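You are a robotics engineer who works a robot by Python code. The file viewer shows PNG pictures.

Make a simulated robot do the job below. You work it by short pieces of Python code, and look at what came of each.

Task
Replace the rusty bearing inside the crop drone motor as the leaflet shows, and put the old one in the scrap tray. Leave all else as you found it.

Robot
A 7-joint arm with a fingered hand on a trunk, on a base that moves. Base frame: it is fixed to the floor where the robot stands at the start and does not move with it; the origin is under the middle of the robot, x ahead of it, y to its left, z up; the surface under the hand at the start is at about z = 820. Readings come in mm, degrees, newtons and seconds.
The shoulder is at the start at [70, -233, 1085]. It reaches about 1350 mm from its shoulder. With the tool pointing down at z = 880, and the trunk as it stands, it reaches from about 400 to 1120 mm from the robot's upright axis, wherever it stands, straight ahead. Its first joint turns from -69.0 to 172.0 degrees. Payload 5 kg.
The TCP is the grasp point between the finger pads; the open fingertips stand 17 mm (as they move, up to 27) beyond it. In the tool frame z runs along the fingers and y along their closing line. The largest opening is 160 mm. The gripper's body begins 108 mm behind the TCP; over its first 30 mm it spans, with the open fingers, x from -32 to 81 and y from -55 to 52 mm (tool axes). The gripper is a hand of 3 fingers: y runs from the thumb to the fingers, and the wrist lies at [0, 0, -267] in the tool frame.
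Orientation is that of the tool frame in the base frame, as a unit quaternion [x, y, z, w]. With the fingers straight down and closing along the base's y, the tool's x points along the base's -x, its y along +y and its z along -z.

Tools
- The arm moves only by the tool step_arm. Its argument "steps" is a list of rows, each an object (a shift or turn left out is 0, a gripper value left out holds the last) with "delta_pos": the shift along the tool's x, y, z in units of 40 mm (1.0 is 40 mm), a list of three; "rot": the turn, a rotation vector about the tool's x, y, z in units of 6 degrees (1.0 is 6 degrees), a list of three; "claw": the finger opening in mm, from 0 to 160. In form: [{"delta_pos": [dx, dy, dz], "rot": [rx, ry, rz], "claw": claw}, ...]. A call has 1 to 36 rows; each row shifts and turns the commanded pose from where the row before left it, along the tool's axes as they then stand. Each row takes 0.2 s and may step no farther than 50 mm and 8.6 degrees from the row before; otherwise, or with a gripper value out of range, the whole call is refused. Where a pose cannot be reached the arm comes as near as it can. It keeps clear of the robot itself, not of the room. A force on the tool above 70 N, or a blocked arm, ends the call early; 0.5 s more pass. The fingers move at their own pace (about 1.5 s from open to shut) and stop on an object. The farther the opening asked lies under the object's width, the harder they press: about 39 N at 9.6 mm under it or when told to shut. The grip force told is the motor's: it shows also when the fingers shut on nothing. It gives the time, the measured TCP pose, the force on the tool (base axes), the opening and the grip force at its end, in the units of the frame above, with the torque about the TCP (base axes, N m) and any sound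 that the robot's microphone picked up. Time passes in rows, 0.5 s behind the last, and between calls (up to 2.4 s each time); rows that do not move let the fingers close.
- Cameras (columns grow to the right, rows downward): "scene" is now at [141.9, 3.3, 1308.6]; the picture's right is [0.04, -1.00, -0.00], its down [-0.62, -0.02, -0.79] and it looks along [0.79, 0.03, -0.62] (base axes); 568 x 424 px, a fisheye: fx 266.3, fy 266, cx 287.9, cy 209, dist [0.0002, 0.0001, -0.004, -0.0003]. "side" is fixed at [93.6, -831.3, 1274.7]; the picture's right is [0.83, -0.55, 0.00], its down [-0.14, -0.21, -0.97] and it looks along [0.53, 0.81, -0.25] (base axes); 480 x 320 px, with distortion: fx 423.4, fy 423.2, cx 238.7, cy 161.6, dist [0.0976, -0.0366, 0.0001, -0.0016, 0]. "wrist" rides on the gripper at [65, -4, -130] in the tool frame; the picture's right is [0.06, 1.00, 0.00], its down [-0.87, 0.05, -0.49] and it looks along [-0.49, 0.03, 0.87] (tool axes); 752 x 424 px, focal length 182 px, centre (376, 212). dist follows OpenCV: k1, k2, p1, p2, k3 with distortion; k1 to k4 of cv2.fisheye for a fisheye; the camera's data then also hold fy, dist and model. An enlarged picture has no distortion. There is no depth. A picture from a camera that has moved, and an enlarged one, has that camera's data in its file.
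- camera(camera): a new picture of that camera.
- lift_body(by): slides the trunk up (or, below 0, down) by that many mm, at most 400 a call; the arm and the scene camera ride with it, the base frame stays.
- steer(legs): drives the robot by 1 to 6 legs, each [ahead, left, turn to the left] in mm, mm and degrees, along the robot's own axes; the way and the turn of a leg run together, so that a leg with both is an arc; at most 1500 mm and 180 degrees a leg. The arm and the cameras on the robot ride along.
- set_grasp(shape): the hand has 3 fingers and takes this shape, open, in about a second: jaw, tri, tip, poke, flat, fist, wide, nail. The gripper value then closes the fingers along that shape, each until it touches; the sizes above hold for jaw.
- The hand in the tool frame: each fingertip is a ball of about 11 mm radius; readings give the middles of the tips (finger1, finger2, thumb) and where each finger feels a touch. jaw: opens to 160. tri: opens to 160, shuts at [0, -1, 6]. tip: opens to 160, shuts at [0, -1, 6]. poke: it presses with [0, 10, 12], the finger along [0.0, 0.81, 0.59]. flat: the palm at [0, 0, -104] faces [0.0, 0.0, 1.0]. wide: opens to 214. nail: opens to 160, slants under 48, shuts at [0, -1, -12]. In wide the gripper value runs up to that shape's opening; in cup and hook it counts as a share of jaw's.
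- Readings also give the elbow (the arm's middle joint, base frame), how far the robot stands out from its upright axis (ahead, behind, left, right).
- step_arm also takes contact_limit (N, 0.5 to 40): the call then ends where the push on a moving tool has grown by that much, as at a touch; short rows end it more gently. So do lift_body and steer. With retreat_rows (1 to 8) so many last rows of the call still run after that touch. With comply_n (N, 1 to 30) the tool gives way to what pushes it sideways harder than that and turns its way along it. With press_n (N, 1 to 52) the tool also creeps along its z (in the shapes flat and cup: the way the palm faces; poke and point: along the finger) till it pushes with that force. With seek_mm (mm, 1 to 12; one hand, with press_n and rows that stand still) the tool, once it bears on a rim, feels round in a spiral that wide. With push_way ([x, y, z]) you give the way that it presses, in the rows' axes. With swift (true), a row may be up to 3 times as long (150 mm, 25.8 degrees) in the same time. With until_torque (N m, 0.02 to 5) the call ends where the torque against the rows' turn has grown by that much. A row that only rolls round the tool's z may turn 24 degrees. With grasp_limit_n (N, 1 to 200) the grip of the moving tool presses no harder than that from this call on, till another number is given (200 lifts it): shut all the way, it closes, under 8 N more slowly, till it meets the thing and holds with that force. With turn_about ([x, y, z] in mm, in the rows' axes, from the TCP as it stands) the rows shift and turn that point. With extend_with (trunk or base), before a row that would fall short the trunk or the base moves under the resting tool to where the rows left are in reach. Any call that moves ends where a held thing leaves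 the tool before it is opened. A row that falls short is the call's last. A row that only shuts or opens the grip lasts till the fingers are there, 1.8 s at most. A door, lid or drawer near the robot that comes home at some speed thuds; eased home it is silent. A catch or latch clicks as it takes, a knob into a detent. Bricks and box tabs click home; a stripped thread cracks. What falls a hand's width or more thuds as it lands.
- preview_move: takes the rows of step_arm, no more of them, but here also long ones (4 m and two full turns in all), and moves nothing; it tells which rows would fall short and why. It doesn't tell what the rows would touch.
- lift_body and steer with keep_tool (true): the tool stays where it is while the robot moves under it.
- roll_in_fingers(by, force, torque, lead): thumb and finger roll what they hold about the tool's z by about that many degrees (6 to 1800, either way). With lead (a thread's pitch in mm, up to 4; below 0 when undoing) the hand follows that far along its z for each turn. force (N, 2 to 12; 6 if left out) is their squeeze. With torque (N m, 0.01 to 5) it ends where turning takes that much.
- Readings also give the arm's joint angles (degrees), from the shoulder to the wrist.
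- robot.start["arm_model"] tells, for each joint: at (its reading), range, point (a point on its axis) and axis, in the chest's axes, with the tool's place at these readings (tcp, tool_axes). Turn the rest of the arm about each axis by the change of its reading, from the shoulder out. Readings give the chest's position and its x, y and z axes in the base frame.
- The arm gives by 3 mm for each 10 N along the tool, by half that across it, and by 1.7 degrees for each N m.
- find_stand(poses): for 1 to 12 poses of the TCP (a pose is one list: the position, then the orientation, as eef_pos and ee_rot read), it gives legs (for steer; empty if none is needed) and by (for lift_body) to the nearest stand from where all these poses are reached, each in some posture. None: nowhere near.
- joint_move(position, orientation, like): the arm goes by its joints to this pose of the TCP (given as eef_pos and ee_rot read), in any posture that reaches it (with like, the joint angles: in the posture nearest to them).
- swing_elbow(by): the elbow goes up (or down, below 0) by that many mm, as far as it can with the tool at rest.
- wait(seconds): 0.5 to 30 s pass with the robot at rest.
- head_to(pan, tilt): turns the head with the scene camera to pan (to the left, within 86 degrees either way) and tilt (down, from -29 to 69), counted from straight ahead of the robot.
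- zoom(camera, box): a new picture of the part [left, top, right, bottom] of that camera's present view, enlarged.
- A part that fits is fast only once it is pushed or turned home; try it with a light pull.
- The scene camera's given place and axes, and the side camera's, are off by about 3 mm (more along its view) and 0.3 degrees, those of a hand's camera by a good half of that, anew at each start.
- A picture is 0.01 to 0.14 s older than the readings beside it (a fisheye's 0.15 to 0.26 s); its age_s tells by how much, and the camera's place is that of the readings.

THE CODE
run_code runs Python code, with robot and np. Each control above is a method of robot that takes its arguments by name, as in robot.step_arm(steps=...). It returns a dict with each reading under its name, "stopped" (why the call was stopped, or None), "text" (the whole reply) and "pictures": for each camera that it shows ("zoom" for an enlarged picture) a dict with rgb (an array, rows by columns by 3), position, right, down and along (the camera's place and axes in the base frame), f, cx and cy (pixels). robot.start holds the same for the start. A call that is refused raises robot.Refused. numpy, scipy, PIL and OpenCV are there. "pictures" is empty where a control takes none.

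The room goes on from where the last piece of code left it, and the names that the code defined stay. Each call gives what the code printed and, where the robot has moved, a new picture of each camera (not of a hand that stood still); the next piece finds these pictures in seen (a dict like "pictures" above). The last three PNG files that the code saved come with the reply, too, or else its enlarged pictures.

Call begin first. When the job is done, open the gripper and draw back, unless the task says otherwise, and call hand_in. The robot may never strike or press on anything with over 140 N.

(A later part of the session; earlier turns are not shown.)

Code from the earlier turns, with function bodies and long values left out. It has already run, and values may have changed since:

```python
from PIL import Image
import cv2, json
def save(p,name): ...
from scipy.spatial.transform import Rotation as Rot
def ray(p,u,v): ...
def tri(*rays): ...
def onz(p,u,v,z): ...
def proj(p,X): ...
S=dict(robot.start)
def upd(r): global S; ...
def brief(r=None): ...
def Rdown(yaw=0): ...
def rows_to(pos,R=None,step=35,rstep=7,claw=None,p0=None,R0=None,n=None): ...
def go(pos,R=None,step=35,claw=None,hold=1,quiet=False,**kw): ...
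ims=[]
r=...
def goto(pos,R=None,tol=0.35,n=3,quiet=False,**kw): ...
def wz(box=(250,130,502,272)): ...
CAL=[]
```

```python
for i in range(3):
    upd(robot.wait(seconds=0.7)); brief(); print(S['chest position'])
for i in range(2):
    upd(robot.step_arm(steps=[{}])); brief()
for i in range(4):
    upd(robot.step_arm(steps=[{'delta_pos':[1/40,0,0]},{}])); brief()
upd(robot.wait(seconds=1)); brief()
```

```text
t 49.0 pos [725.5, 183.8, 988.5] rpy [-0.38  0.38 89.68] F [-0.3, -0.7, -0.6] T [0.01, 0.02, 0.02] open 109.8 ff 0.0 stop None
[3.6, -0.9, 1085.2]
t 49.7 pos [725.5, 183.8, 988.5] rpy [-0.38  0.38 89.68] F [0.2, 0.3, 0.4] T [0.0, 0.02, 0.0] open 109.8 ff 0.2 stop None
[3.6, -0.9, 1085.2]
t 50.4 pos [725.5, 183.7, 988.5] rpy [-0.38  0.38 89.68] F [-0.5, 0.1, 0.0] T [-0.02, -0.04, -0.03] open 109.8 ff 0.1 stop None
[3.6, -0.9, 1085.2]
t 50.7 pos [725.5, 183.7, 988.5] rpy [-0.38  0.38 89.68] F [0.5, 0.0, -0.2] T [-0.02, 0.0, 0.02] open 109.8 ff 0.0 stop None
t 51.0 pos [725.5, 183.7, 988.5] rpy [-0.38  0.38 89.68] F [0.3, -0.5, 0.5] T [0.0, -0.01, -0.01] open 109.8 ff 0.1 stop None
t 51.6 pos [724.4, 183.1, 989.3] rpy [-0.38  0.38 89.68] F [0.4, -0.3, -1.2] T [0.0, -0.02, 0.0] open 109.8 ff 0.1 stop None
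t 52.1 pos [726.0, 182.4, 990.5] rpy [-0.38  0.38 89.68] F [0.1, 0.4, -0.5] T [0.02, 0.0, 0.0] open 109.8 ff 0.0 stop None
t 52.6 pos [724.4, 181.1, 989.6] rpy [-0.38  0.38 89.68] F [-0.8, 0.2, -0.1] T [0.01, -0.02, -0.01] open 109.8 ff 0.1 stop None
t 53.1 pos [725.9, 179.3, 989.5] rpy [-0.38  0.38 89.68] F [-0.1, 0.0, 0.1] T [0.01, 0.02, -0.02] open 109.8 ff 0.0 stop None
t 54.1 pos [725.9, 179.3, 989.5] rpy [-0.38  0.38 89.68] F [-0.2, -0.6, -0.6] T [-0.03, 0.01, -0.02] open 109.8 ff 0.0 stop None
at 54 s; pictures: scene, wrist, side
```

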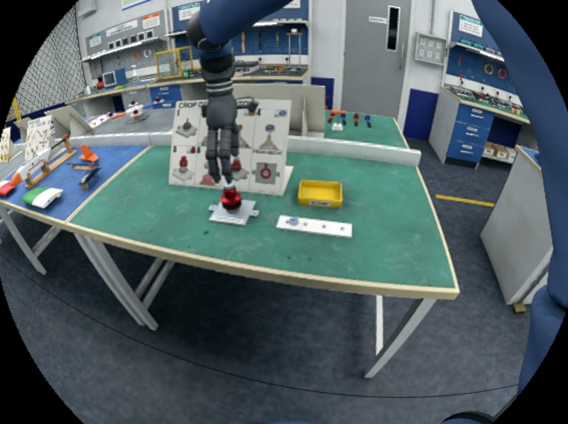

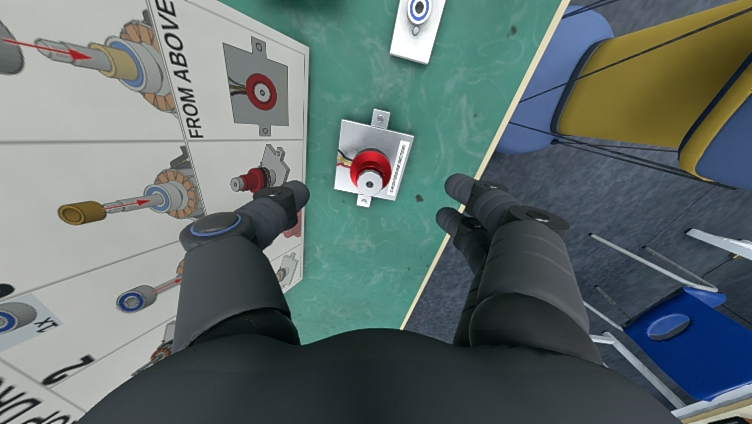

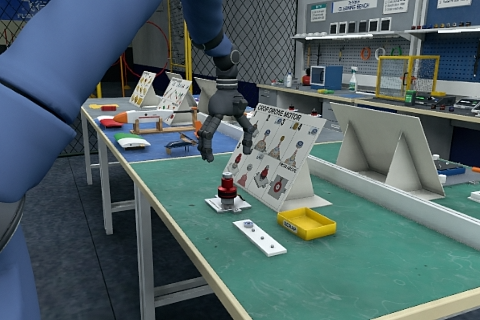

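```python
def gray(p): return cv2.cvtColor(np.asarray(p['rgb']),cv2.COLOR_RGB2GRAY).astype(np.float32)
def track(g0,g1,c,h=45,s=60):
    x,y=int(c[0]),int(c[1]); t=g0[y-h:y+h,x-h:x+h]
    x0,y0=max(0,x-h-s),max(0,y-h-s)
    m=cv2.matchTemplate(g1[y0:y+h+s,x0:x+h+s],t,cv2.TM_CCOEFF_NORMED)
    j,i=np.unravel_index(m.argmax(),m.shape)
    f=lambda a,b,c:0.5*(a-c)/(a-2*b+c)
    return np.array([x0+i+f(*m[j,i-1:i+2])+h-x,y0+j+f(*m[j-1:j+2,i])+h-y])
B=(313,150,439,221)
p0=wz(B); g0=gray(p0); save(p0,'a.png')
c=proj(p0,[729,187,925]); print(c)
for d in [[-1,0,0]]*4+[[0,1,0]]*3+[[0,-1,0]]*3+[[0,0.3,0]]*3+[[0,-0.9,0]]:
    upd(robot.step_arm(steps=[{'delta_pos':[x/40 for x in d]},{}]))
    p=wz(B); print(d,S['eef_pos'],p['position'],track(g0,gray(p),c)/(p['f']/205),S['joint angles'])
```

```text
[357.06 204.8 ]
[-1, 0, 0] [725.2, 181.1, 988.5] [ 730.6  115.1 1119.9] [-0.02 -0.62] [140.9, -5.4, -130.6, 92.0, -41.9, 48.9, 10.5]
[-1, 0, 0] [724.2, 181.2, 990.2] [ 729.2  115.  1119.8] [-0.81 -1.21] [141.0, -5.4, -130.5, 92.1, -42.0, 48.9, 10.5]
[-1, 0, 0] [725.2, 182.8, 988.9] [ 728.5  117.9 1120.2] [-0.87 -1.95] [140.9, -5.5, -130.4, 92.0, -42.0, 48.9, 10.6]
[-1, 0, 0] [726.2, 183.4, 988.4] [ 729.7  119.7 1119. ] [ 0.04 -2.87] [140.8, -5.6, -130.5, 91.8, -42.0, 49.0, 10.5]
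[0, 1, 0] [725.0, 183.6, 988.4] [ 728.5  116.1 1118.8] [-0.77 -2.3 ] [140.8, -5.5, -130.4, 92.0, -42.0, 48.9, 10.6]
[0, 1, 0] [723.9, 182.7, 988.5] [ 727.2  117.7 1119.8] [-1.73 -2.34] [140.8, -5.5, -130.3, 92.1, -42.1, 48.8, 10.6]
[0, 1, 0] [723.0, 183.7, 987.8] [ 727.4  118.4 1119.3] [-2.68 -3.44] [140.8, -5.5, -130.2, 92.1, -42.1, 48.8, 10.7]
[0, -1, 0] [723.0, 183.6, 987.8] [ 727.5  118.3 1119.3] [-2.63 -3.36] [140.8, -5.5, -130.2, 92.1, -42.1, 48.8, 10.7]
[0, -1, 0] [724.8, 184.7, 988.0] [ 728.6  118.6 1118.2] [-1.25 -3.4 ] [140.7, -5.6, -130.3, 91.9, -42.1, 48.8, 10.6]
[0, -1, 0] [725.4, 183.7, 988.8] [ 729.3  118.3 1119. ] [-0.26 -3.66] [140.8, -5.6, -130.4, 91.7, -42.1, 49.0, 10.5]
[0, 0.3, 0] [725.3, 183.4, 988.7] [ 728.3  119.3 1120.5] [-0.26 -3.02] [140.8, -5.6, -130.4, 91.8, -42.1, 48.9, 10.5]
[0, 0.3, 0] [725.2, 183.4, 988.7] [ 728.2  119.3 1120.5] [-0.33 -2.97] [140.8, -5.6, -130.4, 91.8, -42.1, 48.9, 10.5]
[0, 0.3, 0] [725.2, 183.4, 988.7] [ 728.2  119.4 1120.5] [-0.34 -2.98] [140.8, -5.6, -130.4, 91.8, -42.1, 48.9, 10.5]
[0, -0.9, 0] [725.1, 184.3, 988.4] [ 728.4  119.8 1120. ] [-0.37 -3.96] [140.7, -5.7, -130.3, 91.7, -42.2, 49.0, 10.5]
at 62 s; pictures: scene, wrist, side, a.png
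```

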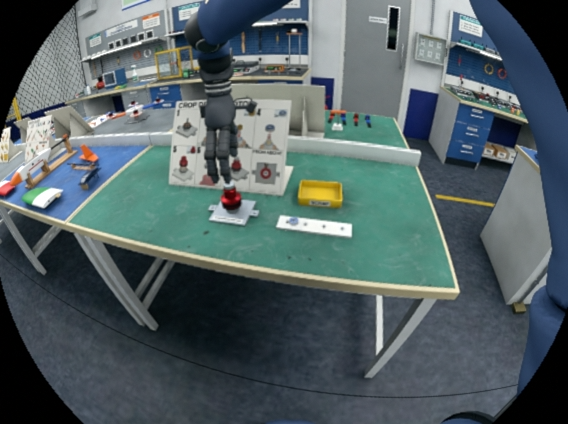

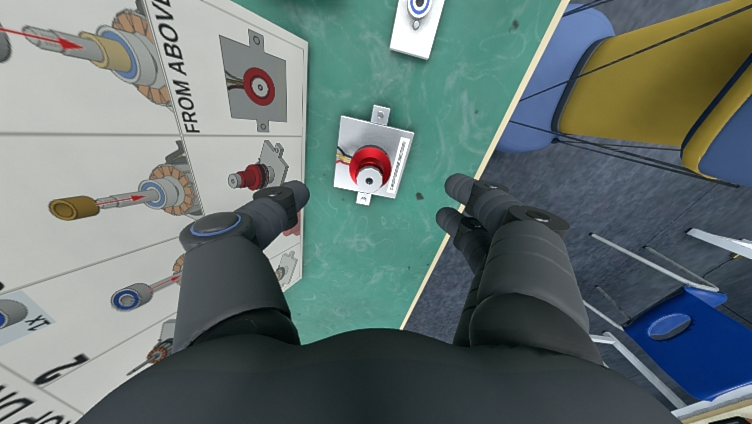

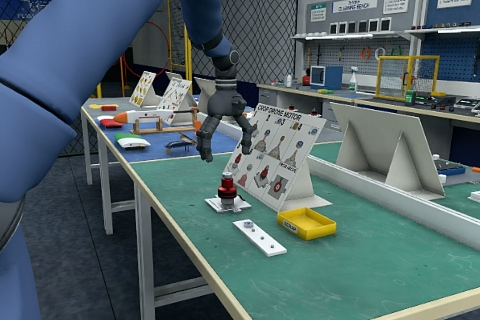

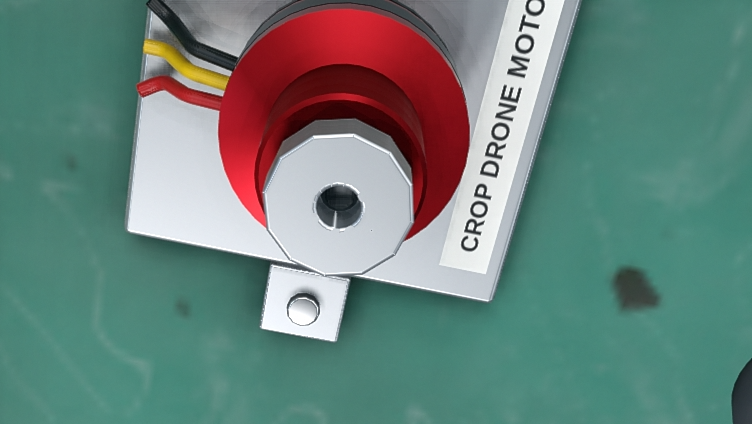

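```python
for pos,yaw in [([715,200,990],135),([715,185,990],180),([715,185,1030],150),([700,140,980],90),([700,185,1030],30),([715,200,970],0),([728,187,965],-10)]:
    R=Rdown(yaw)
    pv=robot.preview_move(steps=rows_to(pos,R))['text']
    if 'every row is in reach' not in pv: print(pv); break
    go(pos,R,hold=3); print(S['joint angles'])
    CAL.append(wz())
n=len(CAL); print(n)
tiles=[c['rgb'] for c in CAL[5:]]+[CAL[3]['rgb']]
Image.fromarray(np.vstack([np.hstack(tiles[i:i+2]) for i in range(0,8,2)])).save('a.png')
```

```text
t 63.9 pos [715.0, 199.2, 990.0] rpy [  0.15  -0.29 134.97] F [0.0, 0.3, 0.7] T [0.01, 0.01, 0.0] open 109.8 ff 0.0 stop None
[142.1, -6.9, -131.1, 92.3, -38.3, 49.5, -31.6]
t 66.0 pos [715.4, 185.6, 990.4] rpy [  -0.18    0.   -179.89] F [0.6, -0.3, 0.5] T [0.0, 0.0, 0.04] open 109.8 ff 0.0 stop None
[142.7, -6.2, -132.0, 93.5, -37.4, 49.4, -76.6]
t 67.7 pos [715.4, 184.9, 1029.7] rpy [ -0.31  -0.16 149.87] F [-0.7, -1.3, 0.7] T [0.01, 0.0, 0.0] open 109.8 ff 0.1 stop None
[142.0, -3.9, -126.7, 91.2, -47.3, 50.4, -52.2]
t 70.2 pos [699.8, 139.2, 981.6] rpy [ 0.13 -0.   90.16] F [0.0, -0.8, -0.2] T [0.0, -0.02, -0.01] open 109.8 ff 0.0 stop None
[133.7, 4.0, -117.9, 97.5, -59.9, 39.9, 3.3]
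t 72.7 pos [700.1, 184.1, 1027.1] rpy [ 0.12  0.   29.91] F [-0.4, 0.2, 1.2] T [0.0, -0.03, 0.03] open 109.8 ff 0.0 stop None
[132.4, 0.9, -111.5, 90.1, -69.2, 42.1, 59.1]
t 74.4 pos [714.8, 202.2, 971.1] rpy [0.   0.23 0.23] F [-0.2, -0.3, 0.4] T [-0.02, 0.05, -0.01] open 109.8 ff 0.1 stop None
[127.6, -0.8, -111.8, 88.9, -68.4, 38.0, 89.4]
t 75.5 pos [728.3, 186.3, 965.6] rpy [ 0.11 -0.11 -9.76] F [0.1, 0.6, -0.1] T [-0.01, -0.01, -0.01] open 109.8 ff 0.0 stop None
[126.6, 0.4, -112.1, 88.6, -69.1, 36.7, 97.7]
12
at 76 s; pictures: scene, wrist, side, a.png
```

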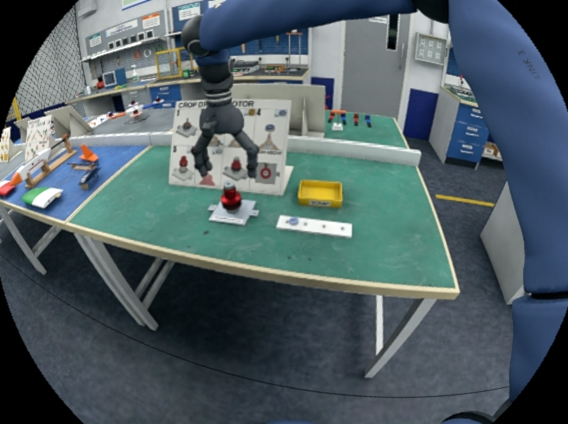

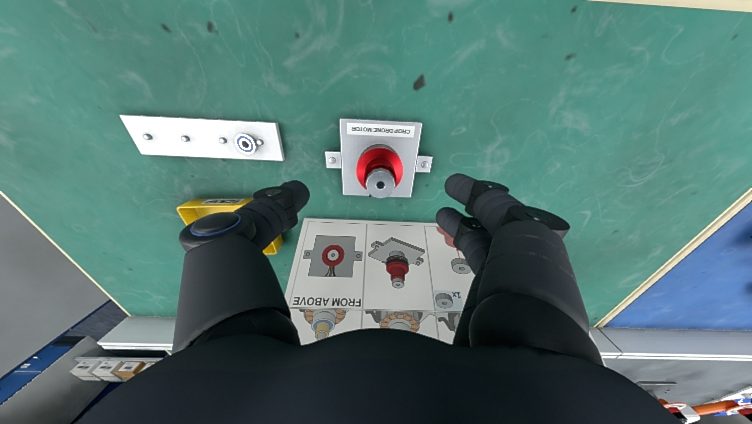

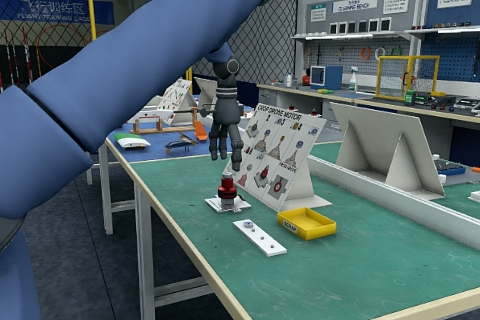

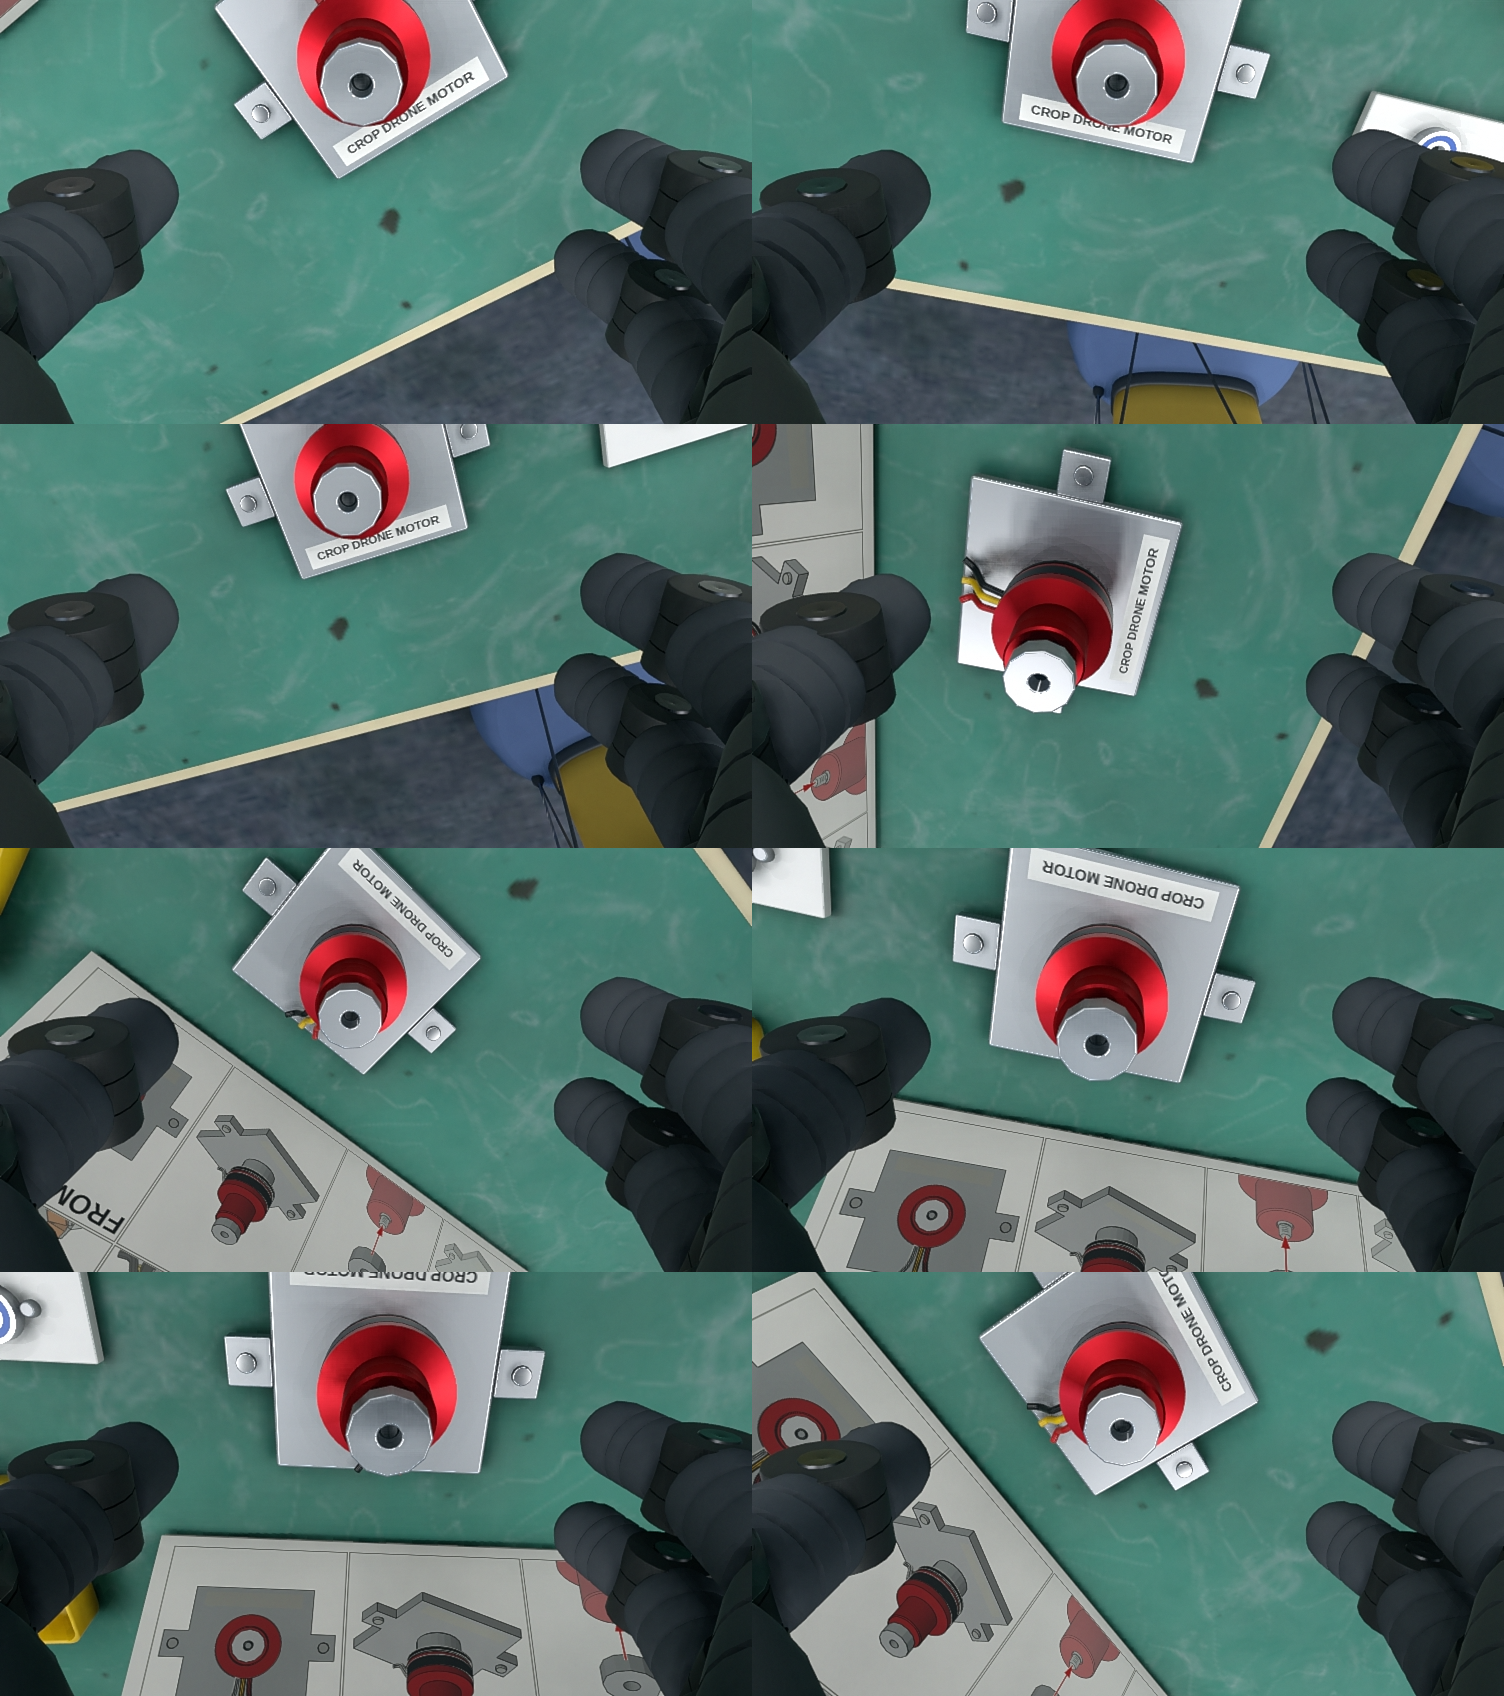

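```python
from scipy.optimize import least_squares
OBS={0:dict(N=(388,152),SR=(259,66),SL=(506,121),BR=(272,166),BL=(456,203)),
1:dict(N=(376,273),SR=(260,166),SL=(485,212),D=(500,28),BR=(272,249),BL=(441,281),FR=(298,76),FL=(492,118),G=(40,94)),
2:dict(N=(456,44),SR=(344,92),BR=(415,146),BL=(565,36),G=(188,182)),
3:dict(N=(370,157),SL=(432,197),BR=(228,64),BL=(343,222),FL=(505,130),D=(570,69)),
4:dict(N=(356,151),SL=(339,208),D=(507,198),BL=(251,169),FL=(433,204),FR=(489,10)),
5:dict(N=(361,84),SL=(261,113),FL=(338,178),FR=(507,75),D=(390,221)),
6:dict(N=(364,84),SL=(234,12),SR=(493,73),FL=(251,122),FR=(441,162),D=(261,190)),
7:dict(N=(348,78),SL=(248,79),SR=(468,6),FL=(303,154),FR=(466,104),D=(339,204)),
8:dict(N=(287,258),SR=(331,52),BR=(221,53),FR=(429,99),BL=(207,238),FL=(383,271),D=(455,264)),
9:dict(N=(350,171),SR=(267,38),SL=(433,184),BR=(233,121),BL=(364,226),FL=(480,109),D=(523,40)),
10:dict(N=(345,197),SR=(221,95),SL=(479,152),BR=(238,197),BL=(428,234),FL=(487,38)),
11:dict(N=(390,164),SR=(246,90),SL=(522,103),BR=(278,193),BL=(482,201))}
names=sorted({k for o in OBS.values() for k in o})
def camR(p): return np.array([p['right'],p['down'],p['along']]).T
# nominal mount
Ms=[];ts=[]
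for c in CAL:
    Rt=Rot.from_quat(c['S']['ee_rot']); Ms.append(Rt.inv()*Rot.from_matrix(camR(c))); ts.append(Rt.inv().apply(c['position']-np.array(c['S']['eef_pos'])))
M0=Rot.concatenate(Ms).mean(); t0=np.mean(ts,0); print(t0,np.std(ts,0),M0.as_matrix().T,[round((M0.inv()*m).magnitude()*57.3,2) for m in Ms])
X0={n:tri(*[ray(CAL[i],*o[n]) for i,o in OBS.items() if n in o])[0] for n in names}
def unpack(x):
    return x[:3],x[3:6],x[6:6+3*len(names)].reshape(-1,3),x[6+3*len(names):].reshape(-1,6)
def res(x):
    dt,dr,X,dv=unpack(x); out=[dt/2,dr/0.25]
    for i,o in OBS.items():
        c=CAL[i]; Rt=Rot.from_rotvec(dv[i,3:],degrees=True)*Rot.from_quat(c['S']['ee_rot']); pt=np.array(c['S']['eef_pos'])+dv[i,:3]
        Rc=Rt*M0*Rot.from_rotvec(dr,degrees=True); pc=pt+Rt.apply(t0+dt)
        for n,uv in o.items():
            q=Rc.inv().apply(X[names.index(n)]-pc); out.append((np.array([c['cx']+c['f']*q[0]/q[2],c['cy']+c['f']*q[1]/q[2]])-uv)/0.7)
        out+= [dv[i,:3]/0.5,dv[i,3:]/0.15]
    return np.concatenate(out)
x0=np.concatenate([np.zeros(6),np.concatenate([X0[n] for n in names]),np.zeros(6*12)])
sol=least_squares(res,x0); dt,dr,X,dv=unpack(sol.x)
print('rms',np.sqrt(np.mean(sol.fun**2)),dt,dr); W={n:X[i] for i,n in enumerate(names)}
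for n in names: print(n,W[n],X0[n])
print(dv)
cov=np.linalg.inv(sol.jac.T@sol.jac); print(np.sqrt(np.diag(cov))[:6], np.sqrt(np.diag(cov))[6+3*names.index('N'):][:3])
print((W['SL']+W['SR'])/2,(W['FL']+W['FR']+W['BL']+W['BR'])/4)
```

```text
[  65.12   -4.45 -130.56] [0.87 0.9  1.01] [[ 0.06  1.   -0.  ]
 [-0.87  0.05 -0.49]
 [-0.49  0.03  0.87]] [0.07, 0.11, 0.09, 0.08, 0.16, 0.18, 0.15, 0.21, 0.14, 0.14, 0.11, 0.04]
rms 0.6137656318086464 [-2.66  0.31  0.16] [ 0.21  0.12 -0.08]
BL [792.26 236.04 832.  ] [794.97 236.16 825.19]
BR [776.47 130.52 831.55] [777.99 128.12 825.73]
D [642.98 249.94 821.91] [642.16 250.53 816.09]
FL [687.49 251.55 831.69] [687.62 252.   826.12]
FR [671.48 146.76 831.73] [670.9  145.14 825.93]
G [687.56  15.51 837.62] [687.73   8.11 828.46]
N [732.   191.1  922.59] [732.85 190.31 917.56]
SL [742.14 256.43 833.44] [743.42 257.12 827.1 ]
SR [721.79 125.91 833.99] [722.05 123.65 828.27]
[[ 0.12 -0.1   0.03 -0.01  0.   -0.07]
 [ 0.23  0.87  0.33  0.08 -0.04  0.11]
 [ 0.3  -0.11  0.27  0.08 -0.02 -0.1 ]
 [ 0.1  -0.27 -0.17 -0.05 -0.04  0.3 ]
 [-0.37  0.38  0.38 -0.    0.01 -0.06]
 [ 0.16 -0.48 -0.08 -0.15  0.01  0.07]
 [-0.44  0.14 -0.16  0.05 -0.02 -0.09]
 [ 0.51  0.27  0.1   0.03 -0.01  0.08]
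 [-0.23  0.06  0.01  0.06 -0.03 -0.09]
 [ 0.23  0.02  0.11  0.02 -0.06 -0.04]
 [-0.76 -1.   -0.2  -0.07  0.06 -0.06]
 [ 0.14  0.23 -0.64  0.03  0.03 -0.02]]
[0.67 0.4  2.   0.13 0.12 0.19] [0.23 0.21 2.38]
[731.97 191.17 833.72] [731.93 191.22 831.74]
at 76 s; pictures: none, as the robot has not moved
```

```python
TC=t0+dt; MC=M0*Rot.from_rotvec(dr,degrees=True)
AX=np.array([732.0,191.1])
def fix(p):
    q=dict(p); Rt=Rot.from_quat(p['S']['ee_rot']); Rc=(Rt*MC).as_matrix()
    q['position']=np.array(p['S']['eef_pos'])+Rt.apply(TC); q['right'],q['down'],q['along']=Rc.T
    return q
def wz(box=(250,130,502,272)):
    p=robot.zoom(camera='wrist',box=list(box))['pictures']['zoom']; p=dict(p); p['S']={k:v for k,v in S.items() if k!='pictures'}
    return fix(p)
def chk(pos,R):
    pv=robot.preview_move(steps=rows_to(pos,R))['text']
    ok='every row is in reach' in pv
    if not ok: print(pv)
    return ok
Rt45=Rot.from_euler('y',-45,degrees=True)*Rdown(0); print(Rt45.apply([0,0,1]))
go([660,191,990],Rdown(0),claw=140)
if chk([660,191,915],Rt45):
    go([660,191,915],Rt45,hold=3); print(S['joint angles'],S['elbow'])
    p=wz((290,160,462,290)); save(p,'a.png'); V1=p
```

```text
[ 0.71  0.   -0.71]
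t 76.7 pos [659.9, 190.7, 987.1] rpy [-0.11  0.11 -0.8 ] F [-0.2, 0.3, 0.0] T [0.03, 0.02, -0.01] open 140.6 ff 0.1 stop None
t 78.7 pos [658.5, 192.5, 917.1] rpy [  0.12 -45.18   0.24] F [0.2, -0.3, 0.6] T [-0.02, 0.02, -0.04] open 140.6 ff 0.0 stop None
[134.1, -8.6, -113.6, 120.9, -70.1, -12.9, 127.2] [473.5, -113.0, 1459.2]
at 79 s; pictures: scene, wrist, side, a.png
```

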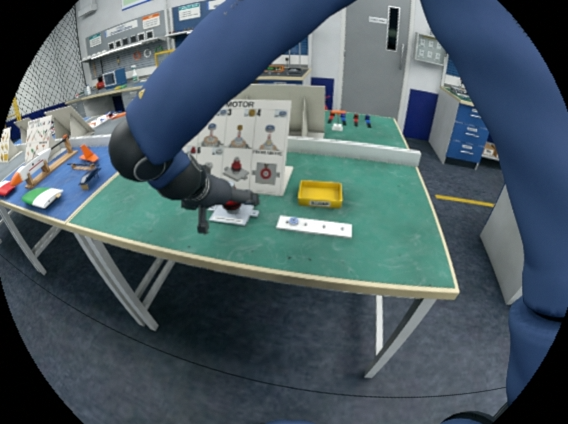

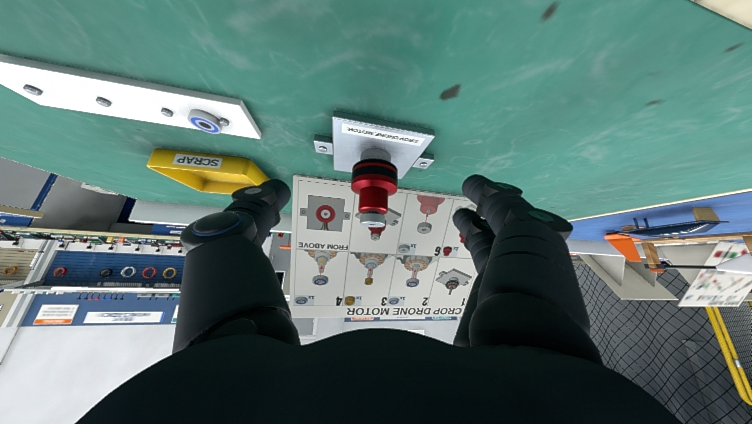

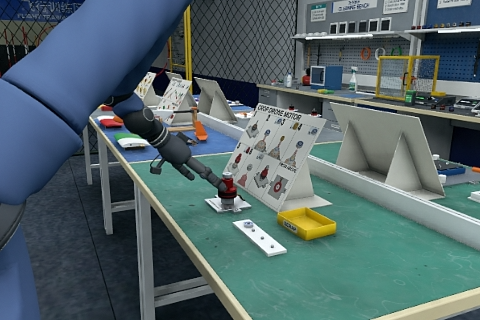

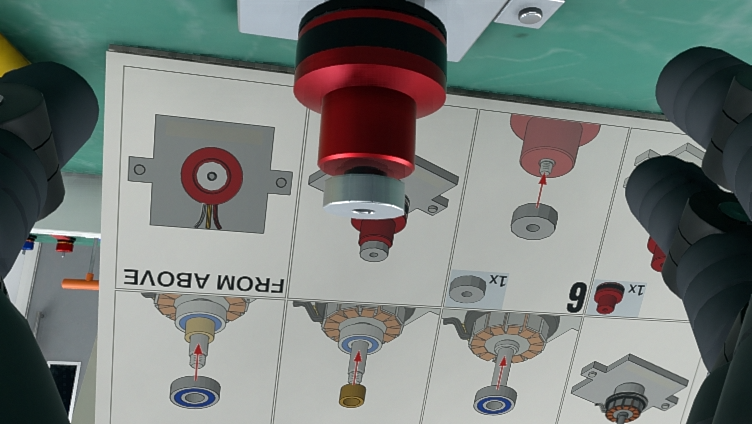

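```python
def circ(p,c,r,z,n=72,Rm=None):
    a=np.linspace(0,2*np.pi,n+1); P=np.stack([r*np.cos(a),r*np.sin(a),0*a],1)
    if Rm is not None: P=Rm.apply(P)
    return np.array([proj(p,q+np.array([c[0],c[1],z])) for q in P])
def overlay(p,items,name=None,k=2,crop=None,flip=False):
    im=cv2.resize(np.ascontiguousarray(p['rgb']),None,fx=k,fy=k,interpolation=cv2.INTER_CUBIC)
    for c,r,z in items:
        for q in circ(p,c,r,z,48)[:-1]:
            cv2.circle(im,(int(round((q[0]+0.5)*k*16-8)),int(round((q[1]+0.5)*k*16-8))),16,(255,255,0),-1,cv2.LINE_AA,4)
    if crop: im=im[crop[1]*k:crop[3]*k,crop[0]*k:crop[2]*k]
    if flip: im=im[::-1,::-1]
    if name: Image.fromarray(np.ascontiguousarray(im)).save(name)
    return im
def rz(p,u,v,r,c=None):
    # height where the ray meets the near side of a vertical cylinder of radius r
    c=AX if c is None else c
    o,d=ray(p,u,v); a=d[:2]@d[:2]; b=2*d[:2]@(o[:2]-c); cc=(o[:2]-c)@(o[:2]-c)-r*r
    t=(-b-np.sqrt(max(0,b*b-4*a*cc)))/(2*a); return (o+t*d)
V2=wz((305,150,447,230)); V3=wz((305,165,447,245))
overlay(V3,[(AX,15,922.6),(AX,15,912.6),(AX,18,908),(AX,29,881)],'a.png',k=3,crop=(220,0,540,424))
overlay(V2,[],'b.png',k=3,crop=(220,0,540,424))
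```

```text
at 79 s; pictures: a.png, b.png
```

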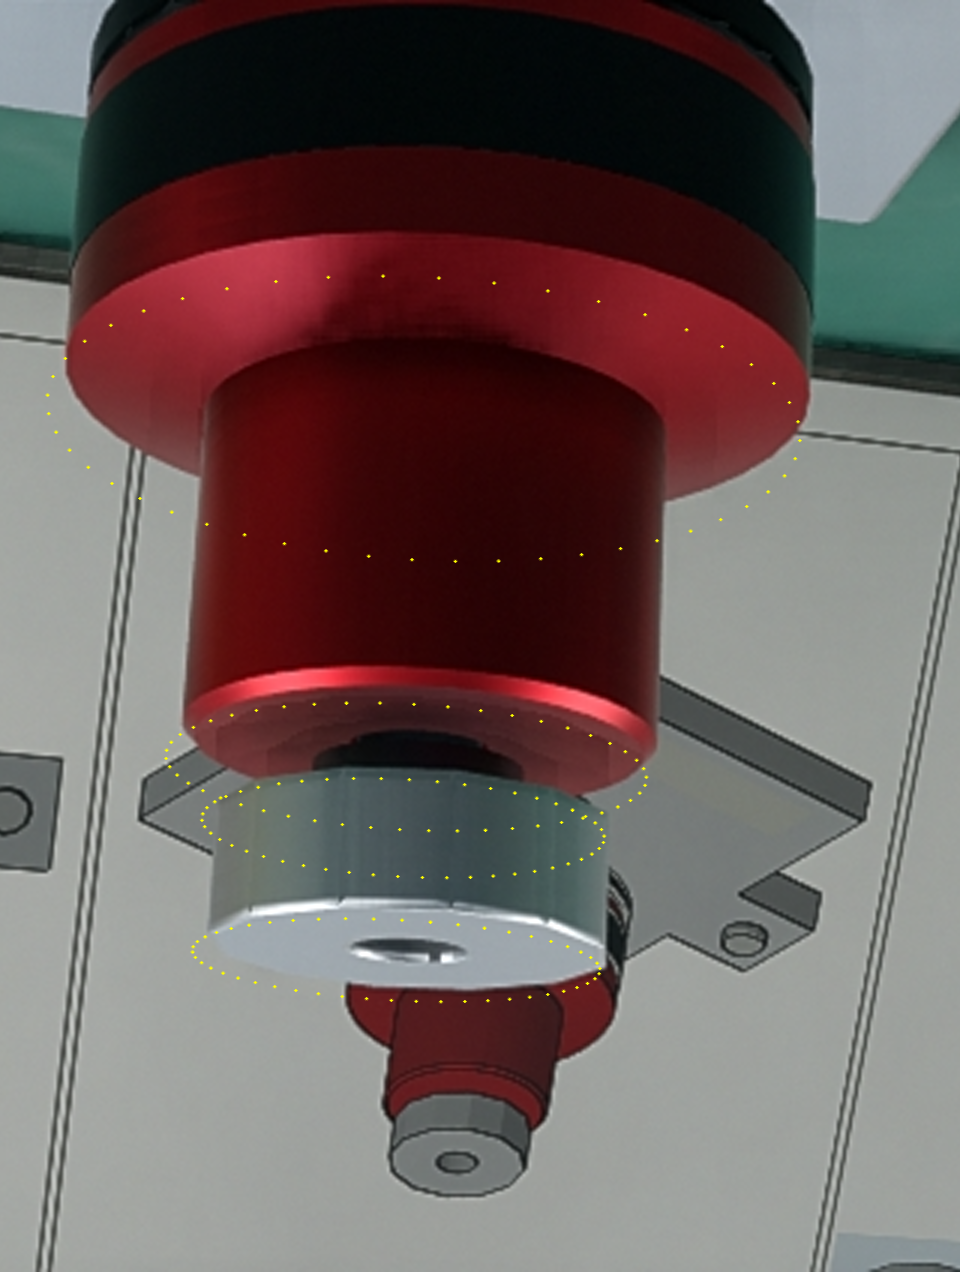

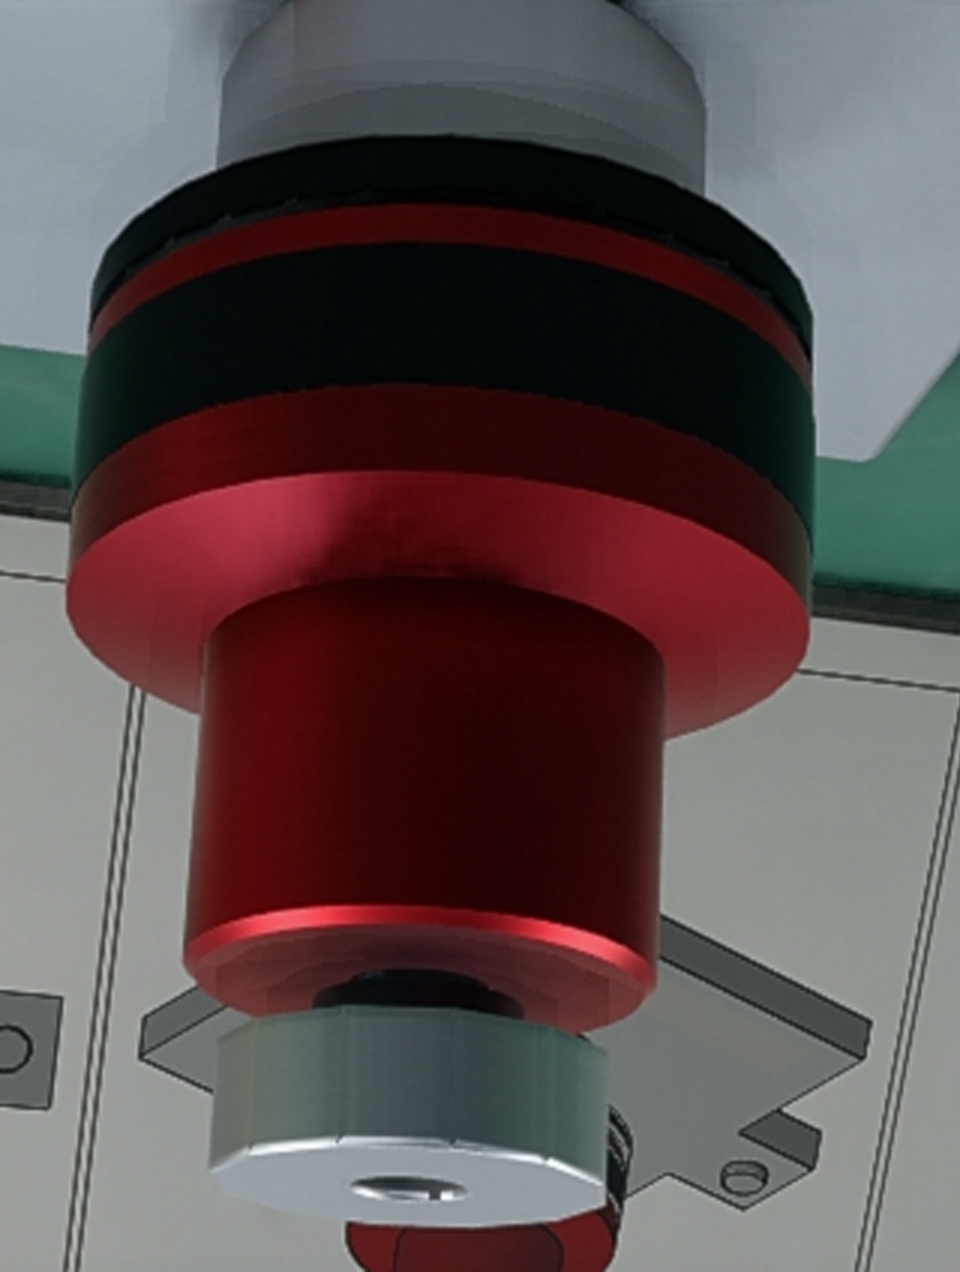

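```python
go([660,191,990],Rdown(0),claw=60,hold=2)
go([732,189.6,960],Rdown(0),hold=2)
goto([732,189.6,940],Rdown(0),tol=0.8,n=1)
goto([732,189.6,923],Rdown(0),tol=0.8,n=1,contact_limit=5)
BW=(313,165,439,236)
p=wz(BW); overlay(p,[(AX,14.5,922),(AX,4,922)],'a.png')
BS=(190,160,270,214)
def sz(box=BS): return robot.zoom(camera='side',box=list(box))['pictures']['zoom']
def cz(box=(200,165,262,227)): return robot.zoom(camera='scene',box=list(box))['pictures']['zoom']
def both(name='b.png',sb=BS,cb=(200,165,262,227)):
    a=sz(sb);b=cz(cb)
    Image.fromarray(np.hstack([cv2.resize(a['rgb'],(1152,768),interpolation=cv2.INTER_CUBIC),cv2.resize(b['rgb'],(768,768),interpolation=cv2.INTER_CUBIC)])).save(name)
    return a,b
both()
print(S['fingertips'])
```

```text
t 80.7 pos [661.1, 192.2, 991.7] rpy [-0.23  0.11  0.11] F [0.5, -0.1, 0.2] T [-0.03, 0.0, -0.01] open 59.3 ff 0.1 stop None
t 81.9 pos [728.8, 188.4, 959.6] rpy [0.23 0.   0.11] F [0.4, 0.9, 0.4] T [0.02, 0.01, -0.01] open 59.7 ff 0.1 stop None
t 83.5 pos [732.7, 190.1, 940.7] rpy [-0.23  0.    0.11] F [0.1, -0.5, -0.3] T [0.02, 0.04, 0.03] open 59.7 ff 0.1 stop None
t 85.5 pos [732.7, 188.4, 924.0] rpy [-0.11 -0.46  0.11] F [0.1, -0.7, 0.3] T [0.0, 0.0, 0.01] open 59.7 ff 0.1 stop None
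[[15.4, 40.1, 6.4], [-14.5, 40.1, 7.4], [0.1, -42.0, 4.8]]
at 86 s; pictures: scene, wrist, side, a.png, b.png
```

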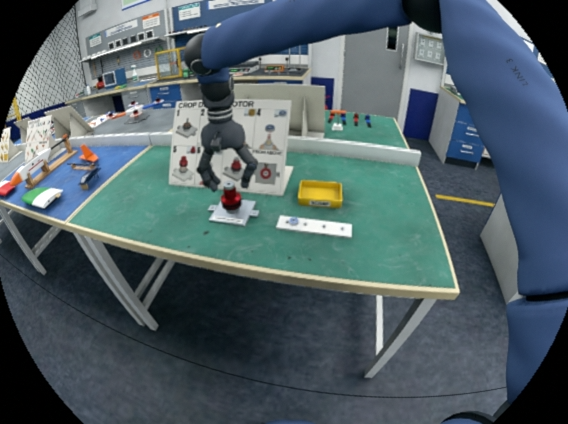

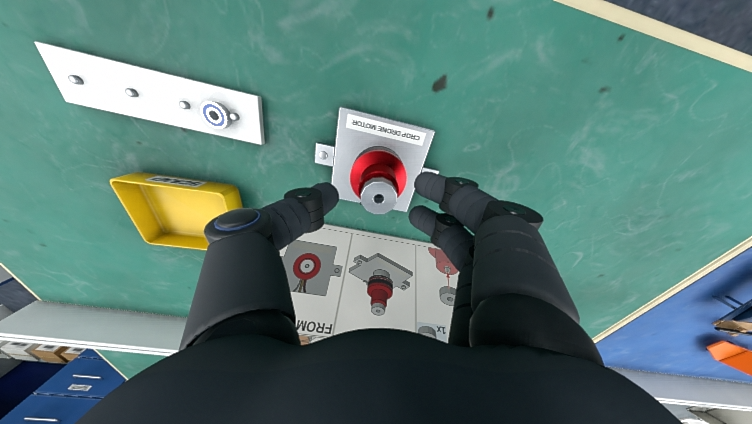

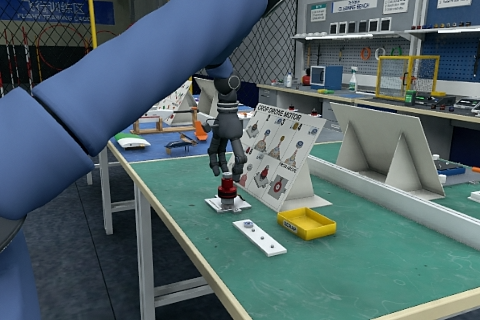

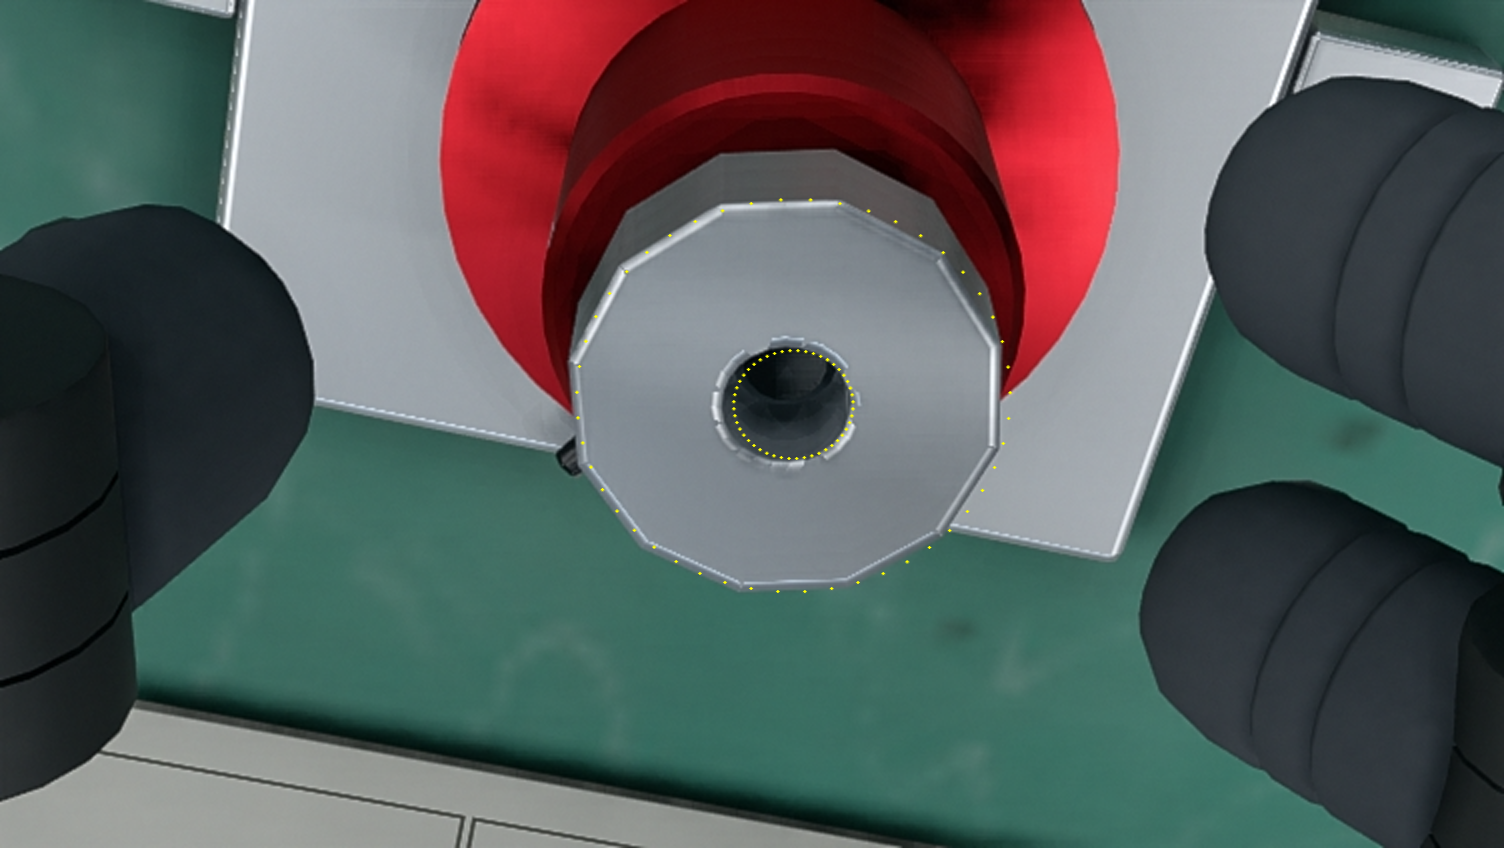

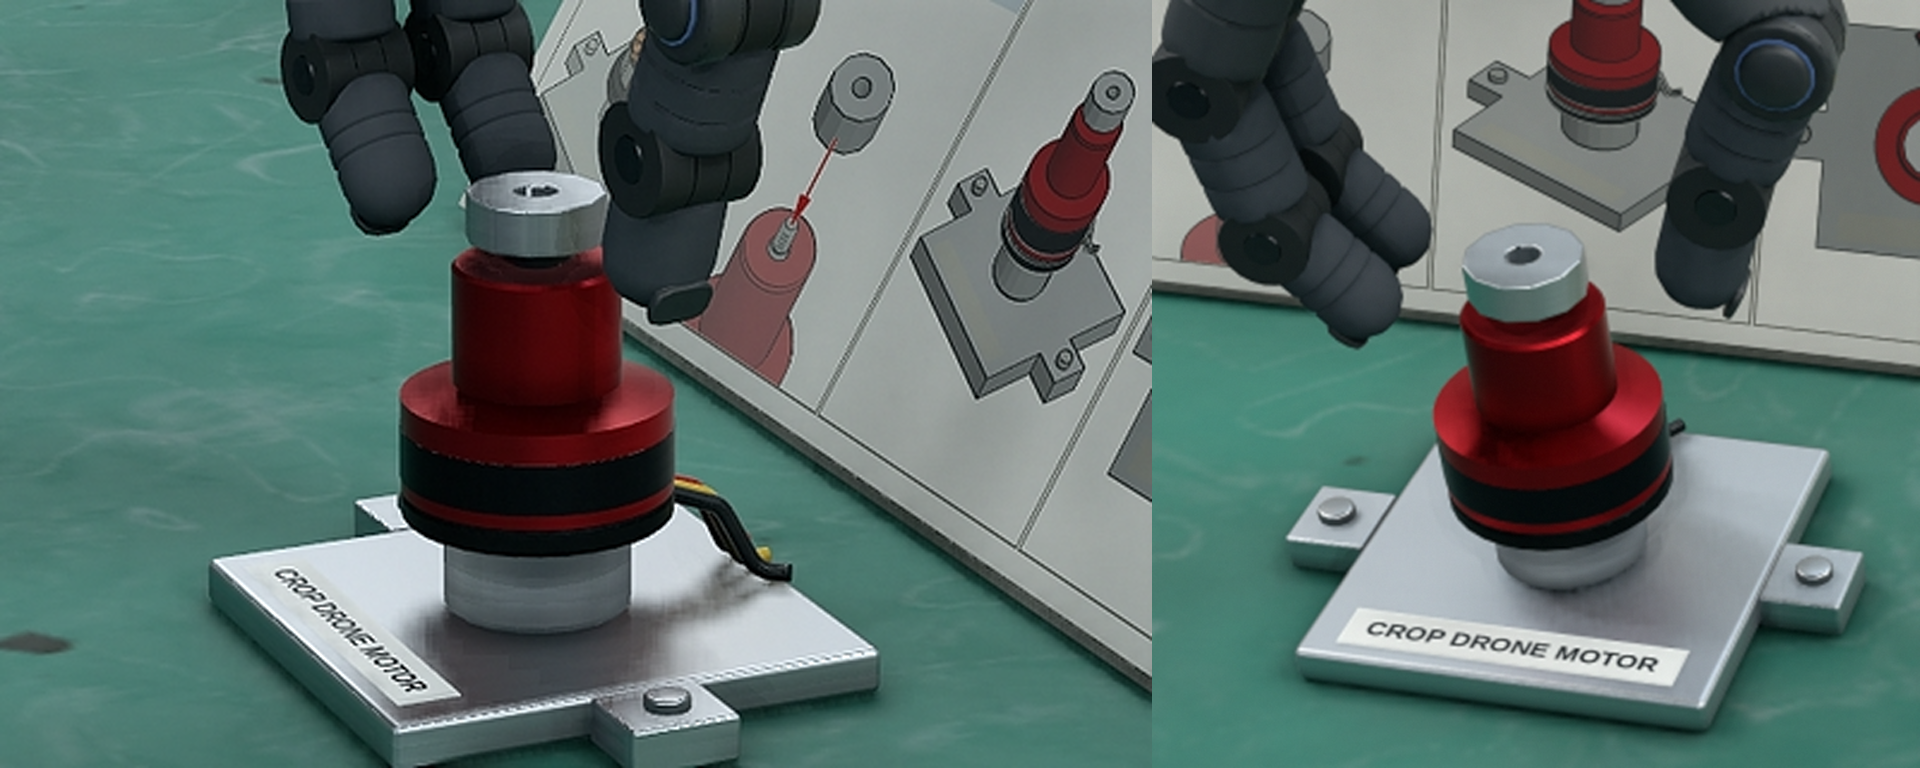

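```python
REF0=(sz(),cz(),p)
def rel(d,hold=1,quiet=False,n=1,**kw):
    # shift by d in base axes
    Rt=Rot.from_quat(S['ee_rot']); v=Rt.inv().apply(np.array(d,float))/40/n
    r=upd(robot.step_arm(steps=[{'delta_pos':v.tolist()}]*n+[{}]*hold,**kw))
    if not quiet: brief(); print('   mean',r.get('mean force'))
    return r
def grip(c,lim=None,hold=3,**kw):
    if lim: kw['grasp_limit_n']=lim
    r=upd(robot.step_arm(steps=[{'claw':c}]+[{}]*hold,**kw)); brief(); print('   mean',r.get('mean force'),r['fingertips'],[ (k,r[k]) for k in r if 'touch' in k or 'sound' in k or 'feel' in k])
    return r
grip(34)
r=grip(0,8,hold=5); print(r['text'])
p=wz(BW); overlay(p,[(AX,14.5,922),(AX,4,922)],'a.png'); both()
```

```text
t 86.9 pos [732.6, 188.6, 924.0] rpy [-0.11 -0.46  0.11] F [0.2, -0.8, -0.1] T [0.02, 0.03, -0.03] open 33.8 ff 0.1 stop None
   mean [-0.07, -0.11, 0.18] [[15.3, 28.2, 7.2], [-15.6, 26.7, 5.6], [0.6, -28.5, 4.3]] []
t 89.2 pos [732.6, 188.4, 923.7] rpy [ 0.   -0.23  0.11] F [0.3, -0.2, -0.5] T [-0.03, 0.0, 0.03] open 17.0 ff 7.4 stop None
   mean [-0.01, 0.03, 0.15] [[15.2, 20.3, 5.7], [-14.4, 17.1, 7.0], [0.3, -20.0, 4.5]] [('touch', [[9.7, 13.1, 5.5], [-9.5, 11.2, 6.6], [2.1, -10.3, 4.7]])]
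time_s: 89.2
eef_pos: [732.6, 188.4, 923.7]
ee_rot: [-0.001, 1.0, 0.0, 0.002]
contact_force: [0.3, -0.2, -0.5]
mean force: [-0.01, 0.03, 0.15]
wrist_torque: [-0.03, 0.0, 0.03]
opening: 17.0
finger_force: 7.4
shape: tip
fingertips: [[15.2, 20.3, 5.7], [-14.4, 17.1, 7.0], [0.3, -20.0, 4.5]]
touch: [[9.7, 13.1, 5.5], [-9.5, 11.2, 6.6], [2.1, -10.3, 4.7]]
joint angles: [124.5, -0.3, -114.0, 89.4, -66.3, 34.1, 89.4]
elbow: [540.2, -194.3, 1387.6]
joints allow a turn about the tool's z of: [90.0, -200.0]
trunk travel left (down, up): [-475.0, 465.0]
robot x, y, heading: [1.6, 3.2, -0.1]
stands out: [785.0, 280.0, 280.0, 313.0]
chest position: [4.7, -1.2, 1084.3]
chest axes: [[1.0, 0.0, -0.0048], [0.0, 1.0, 0.001], [0.0048, -0.001, 1.0]]
head pan, tilt: [2.3, 37.8]
at 89 s; pictures: scene, wrist, side, a.png, b.png
```

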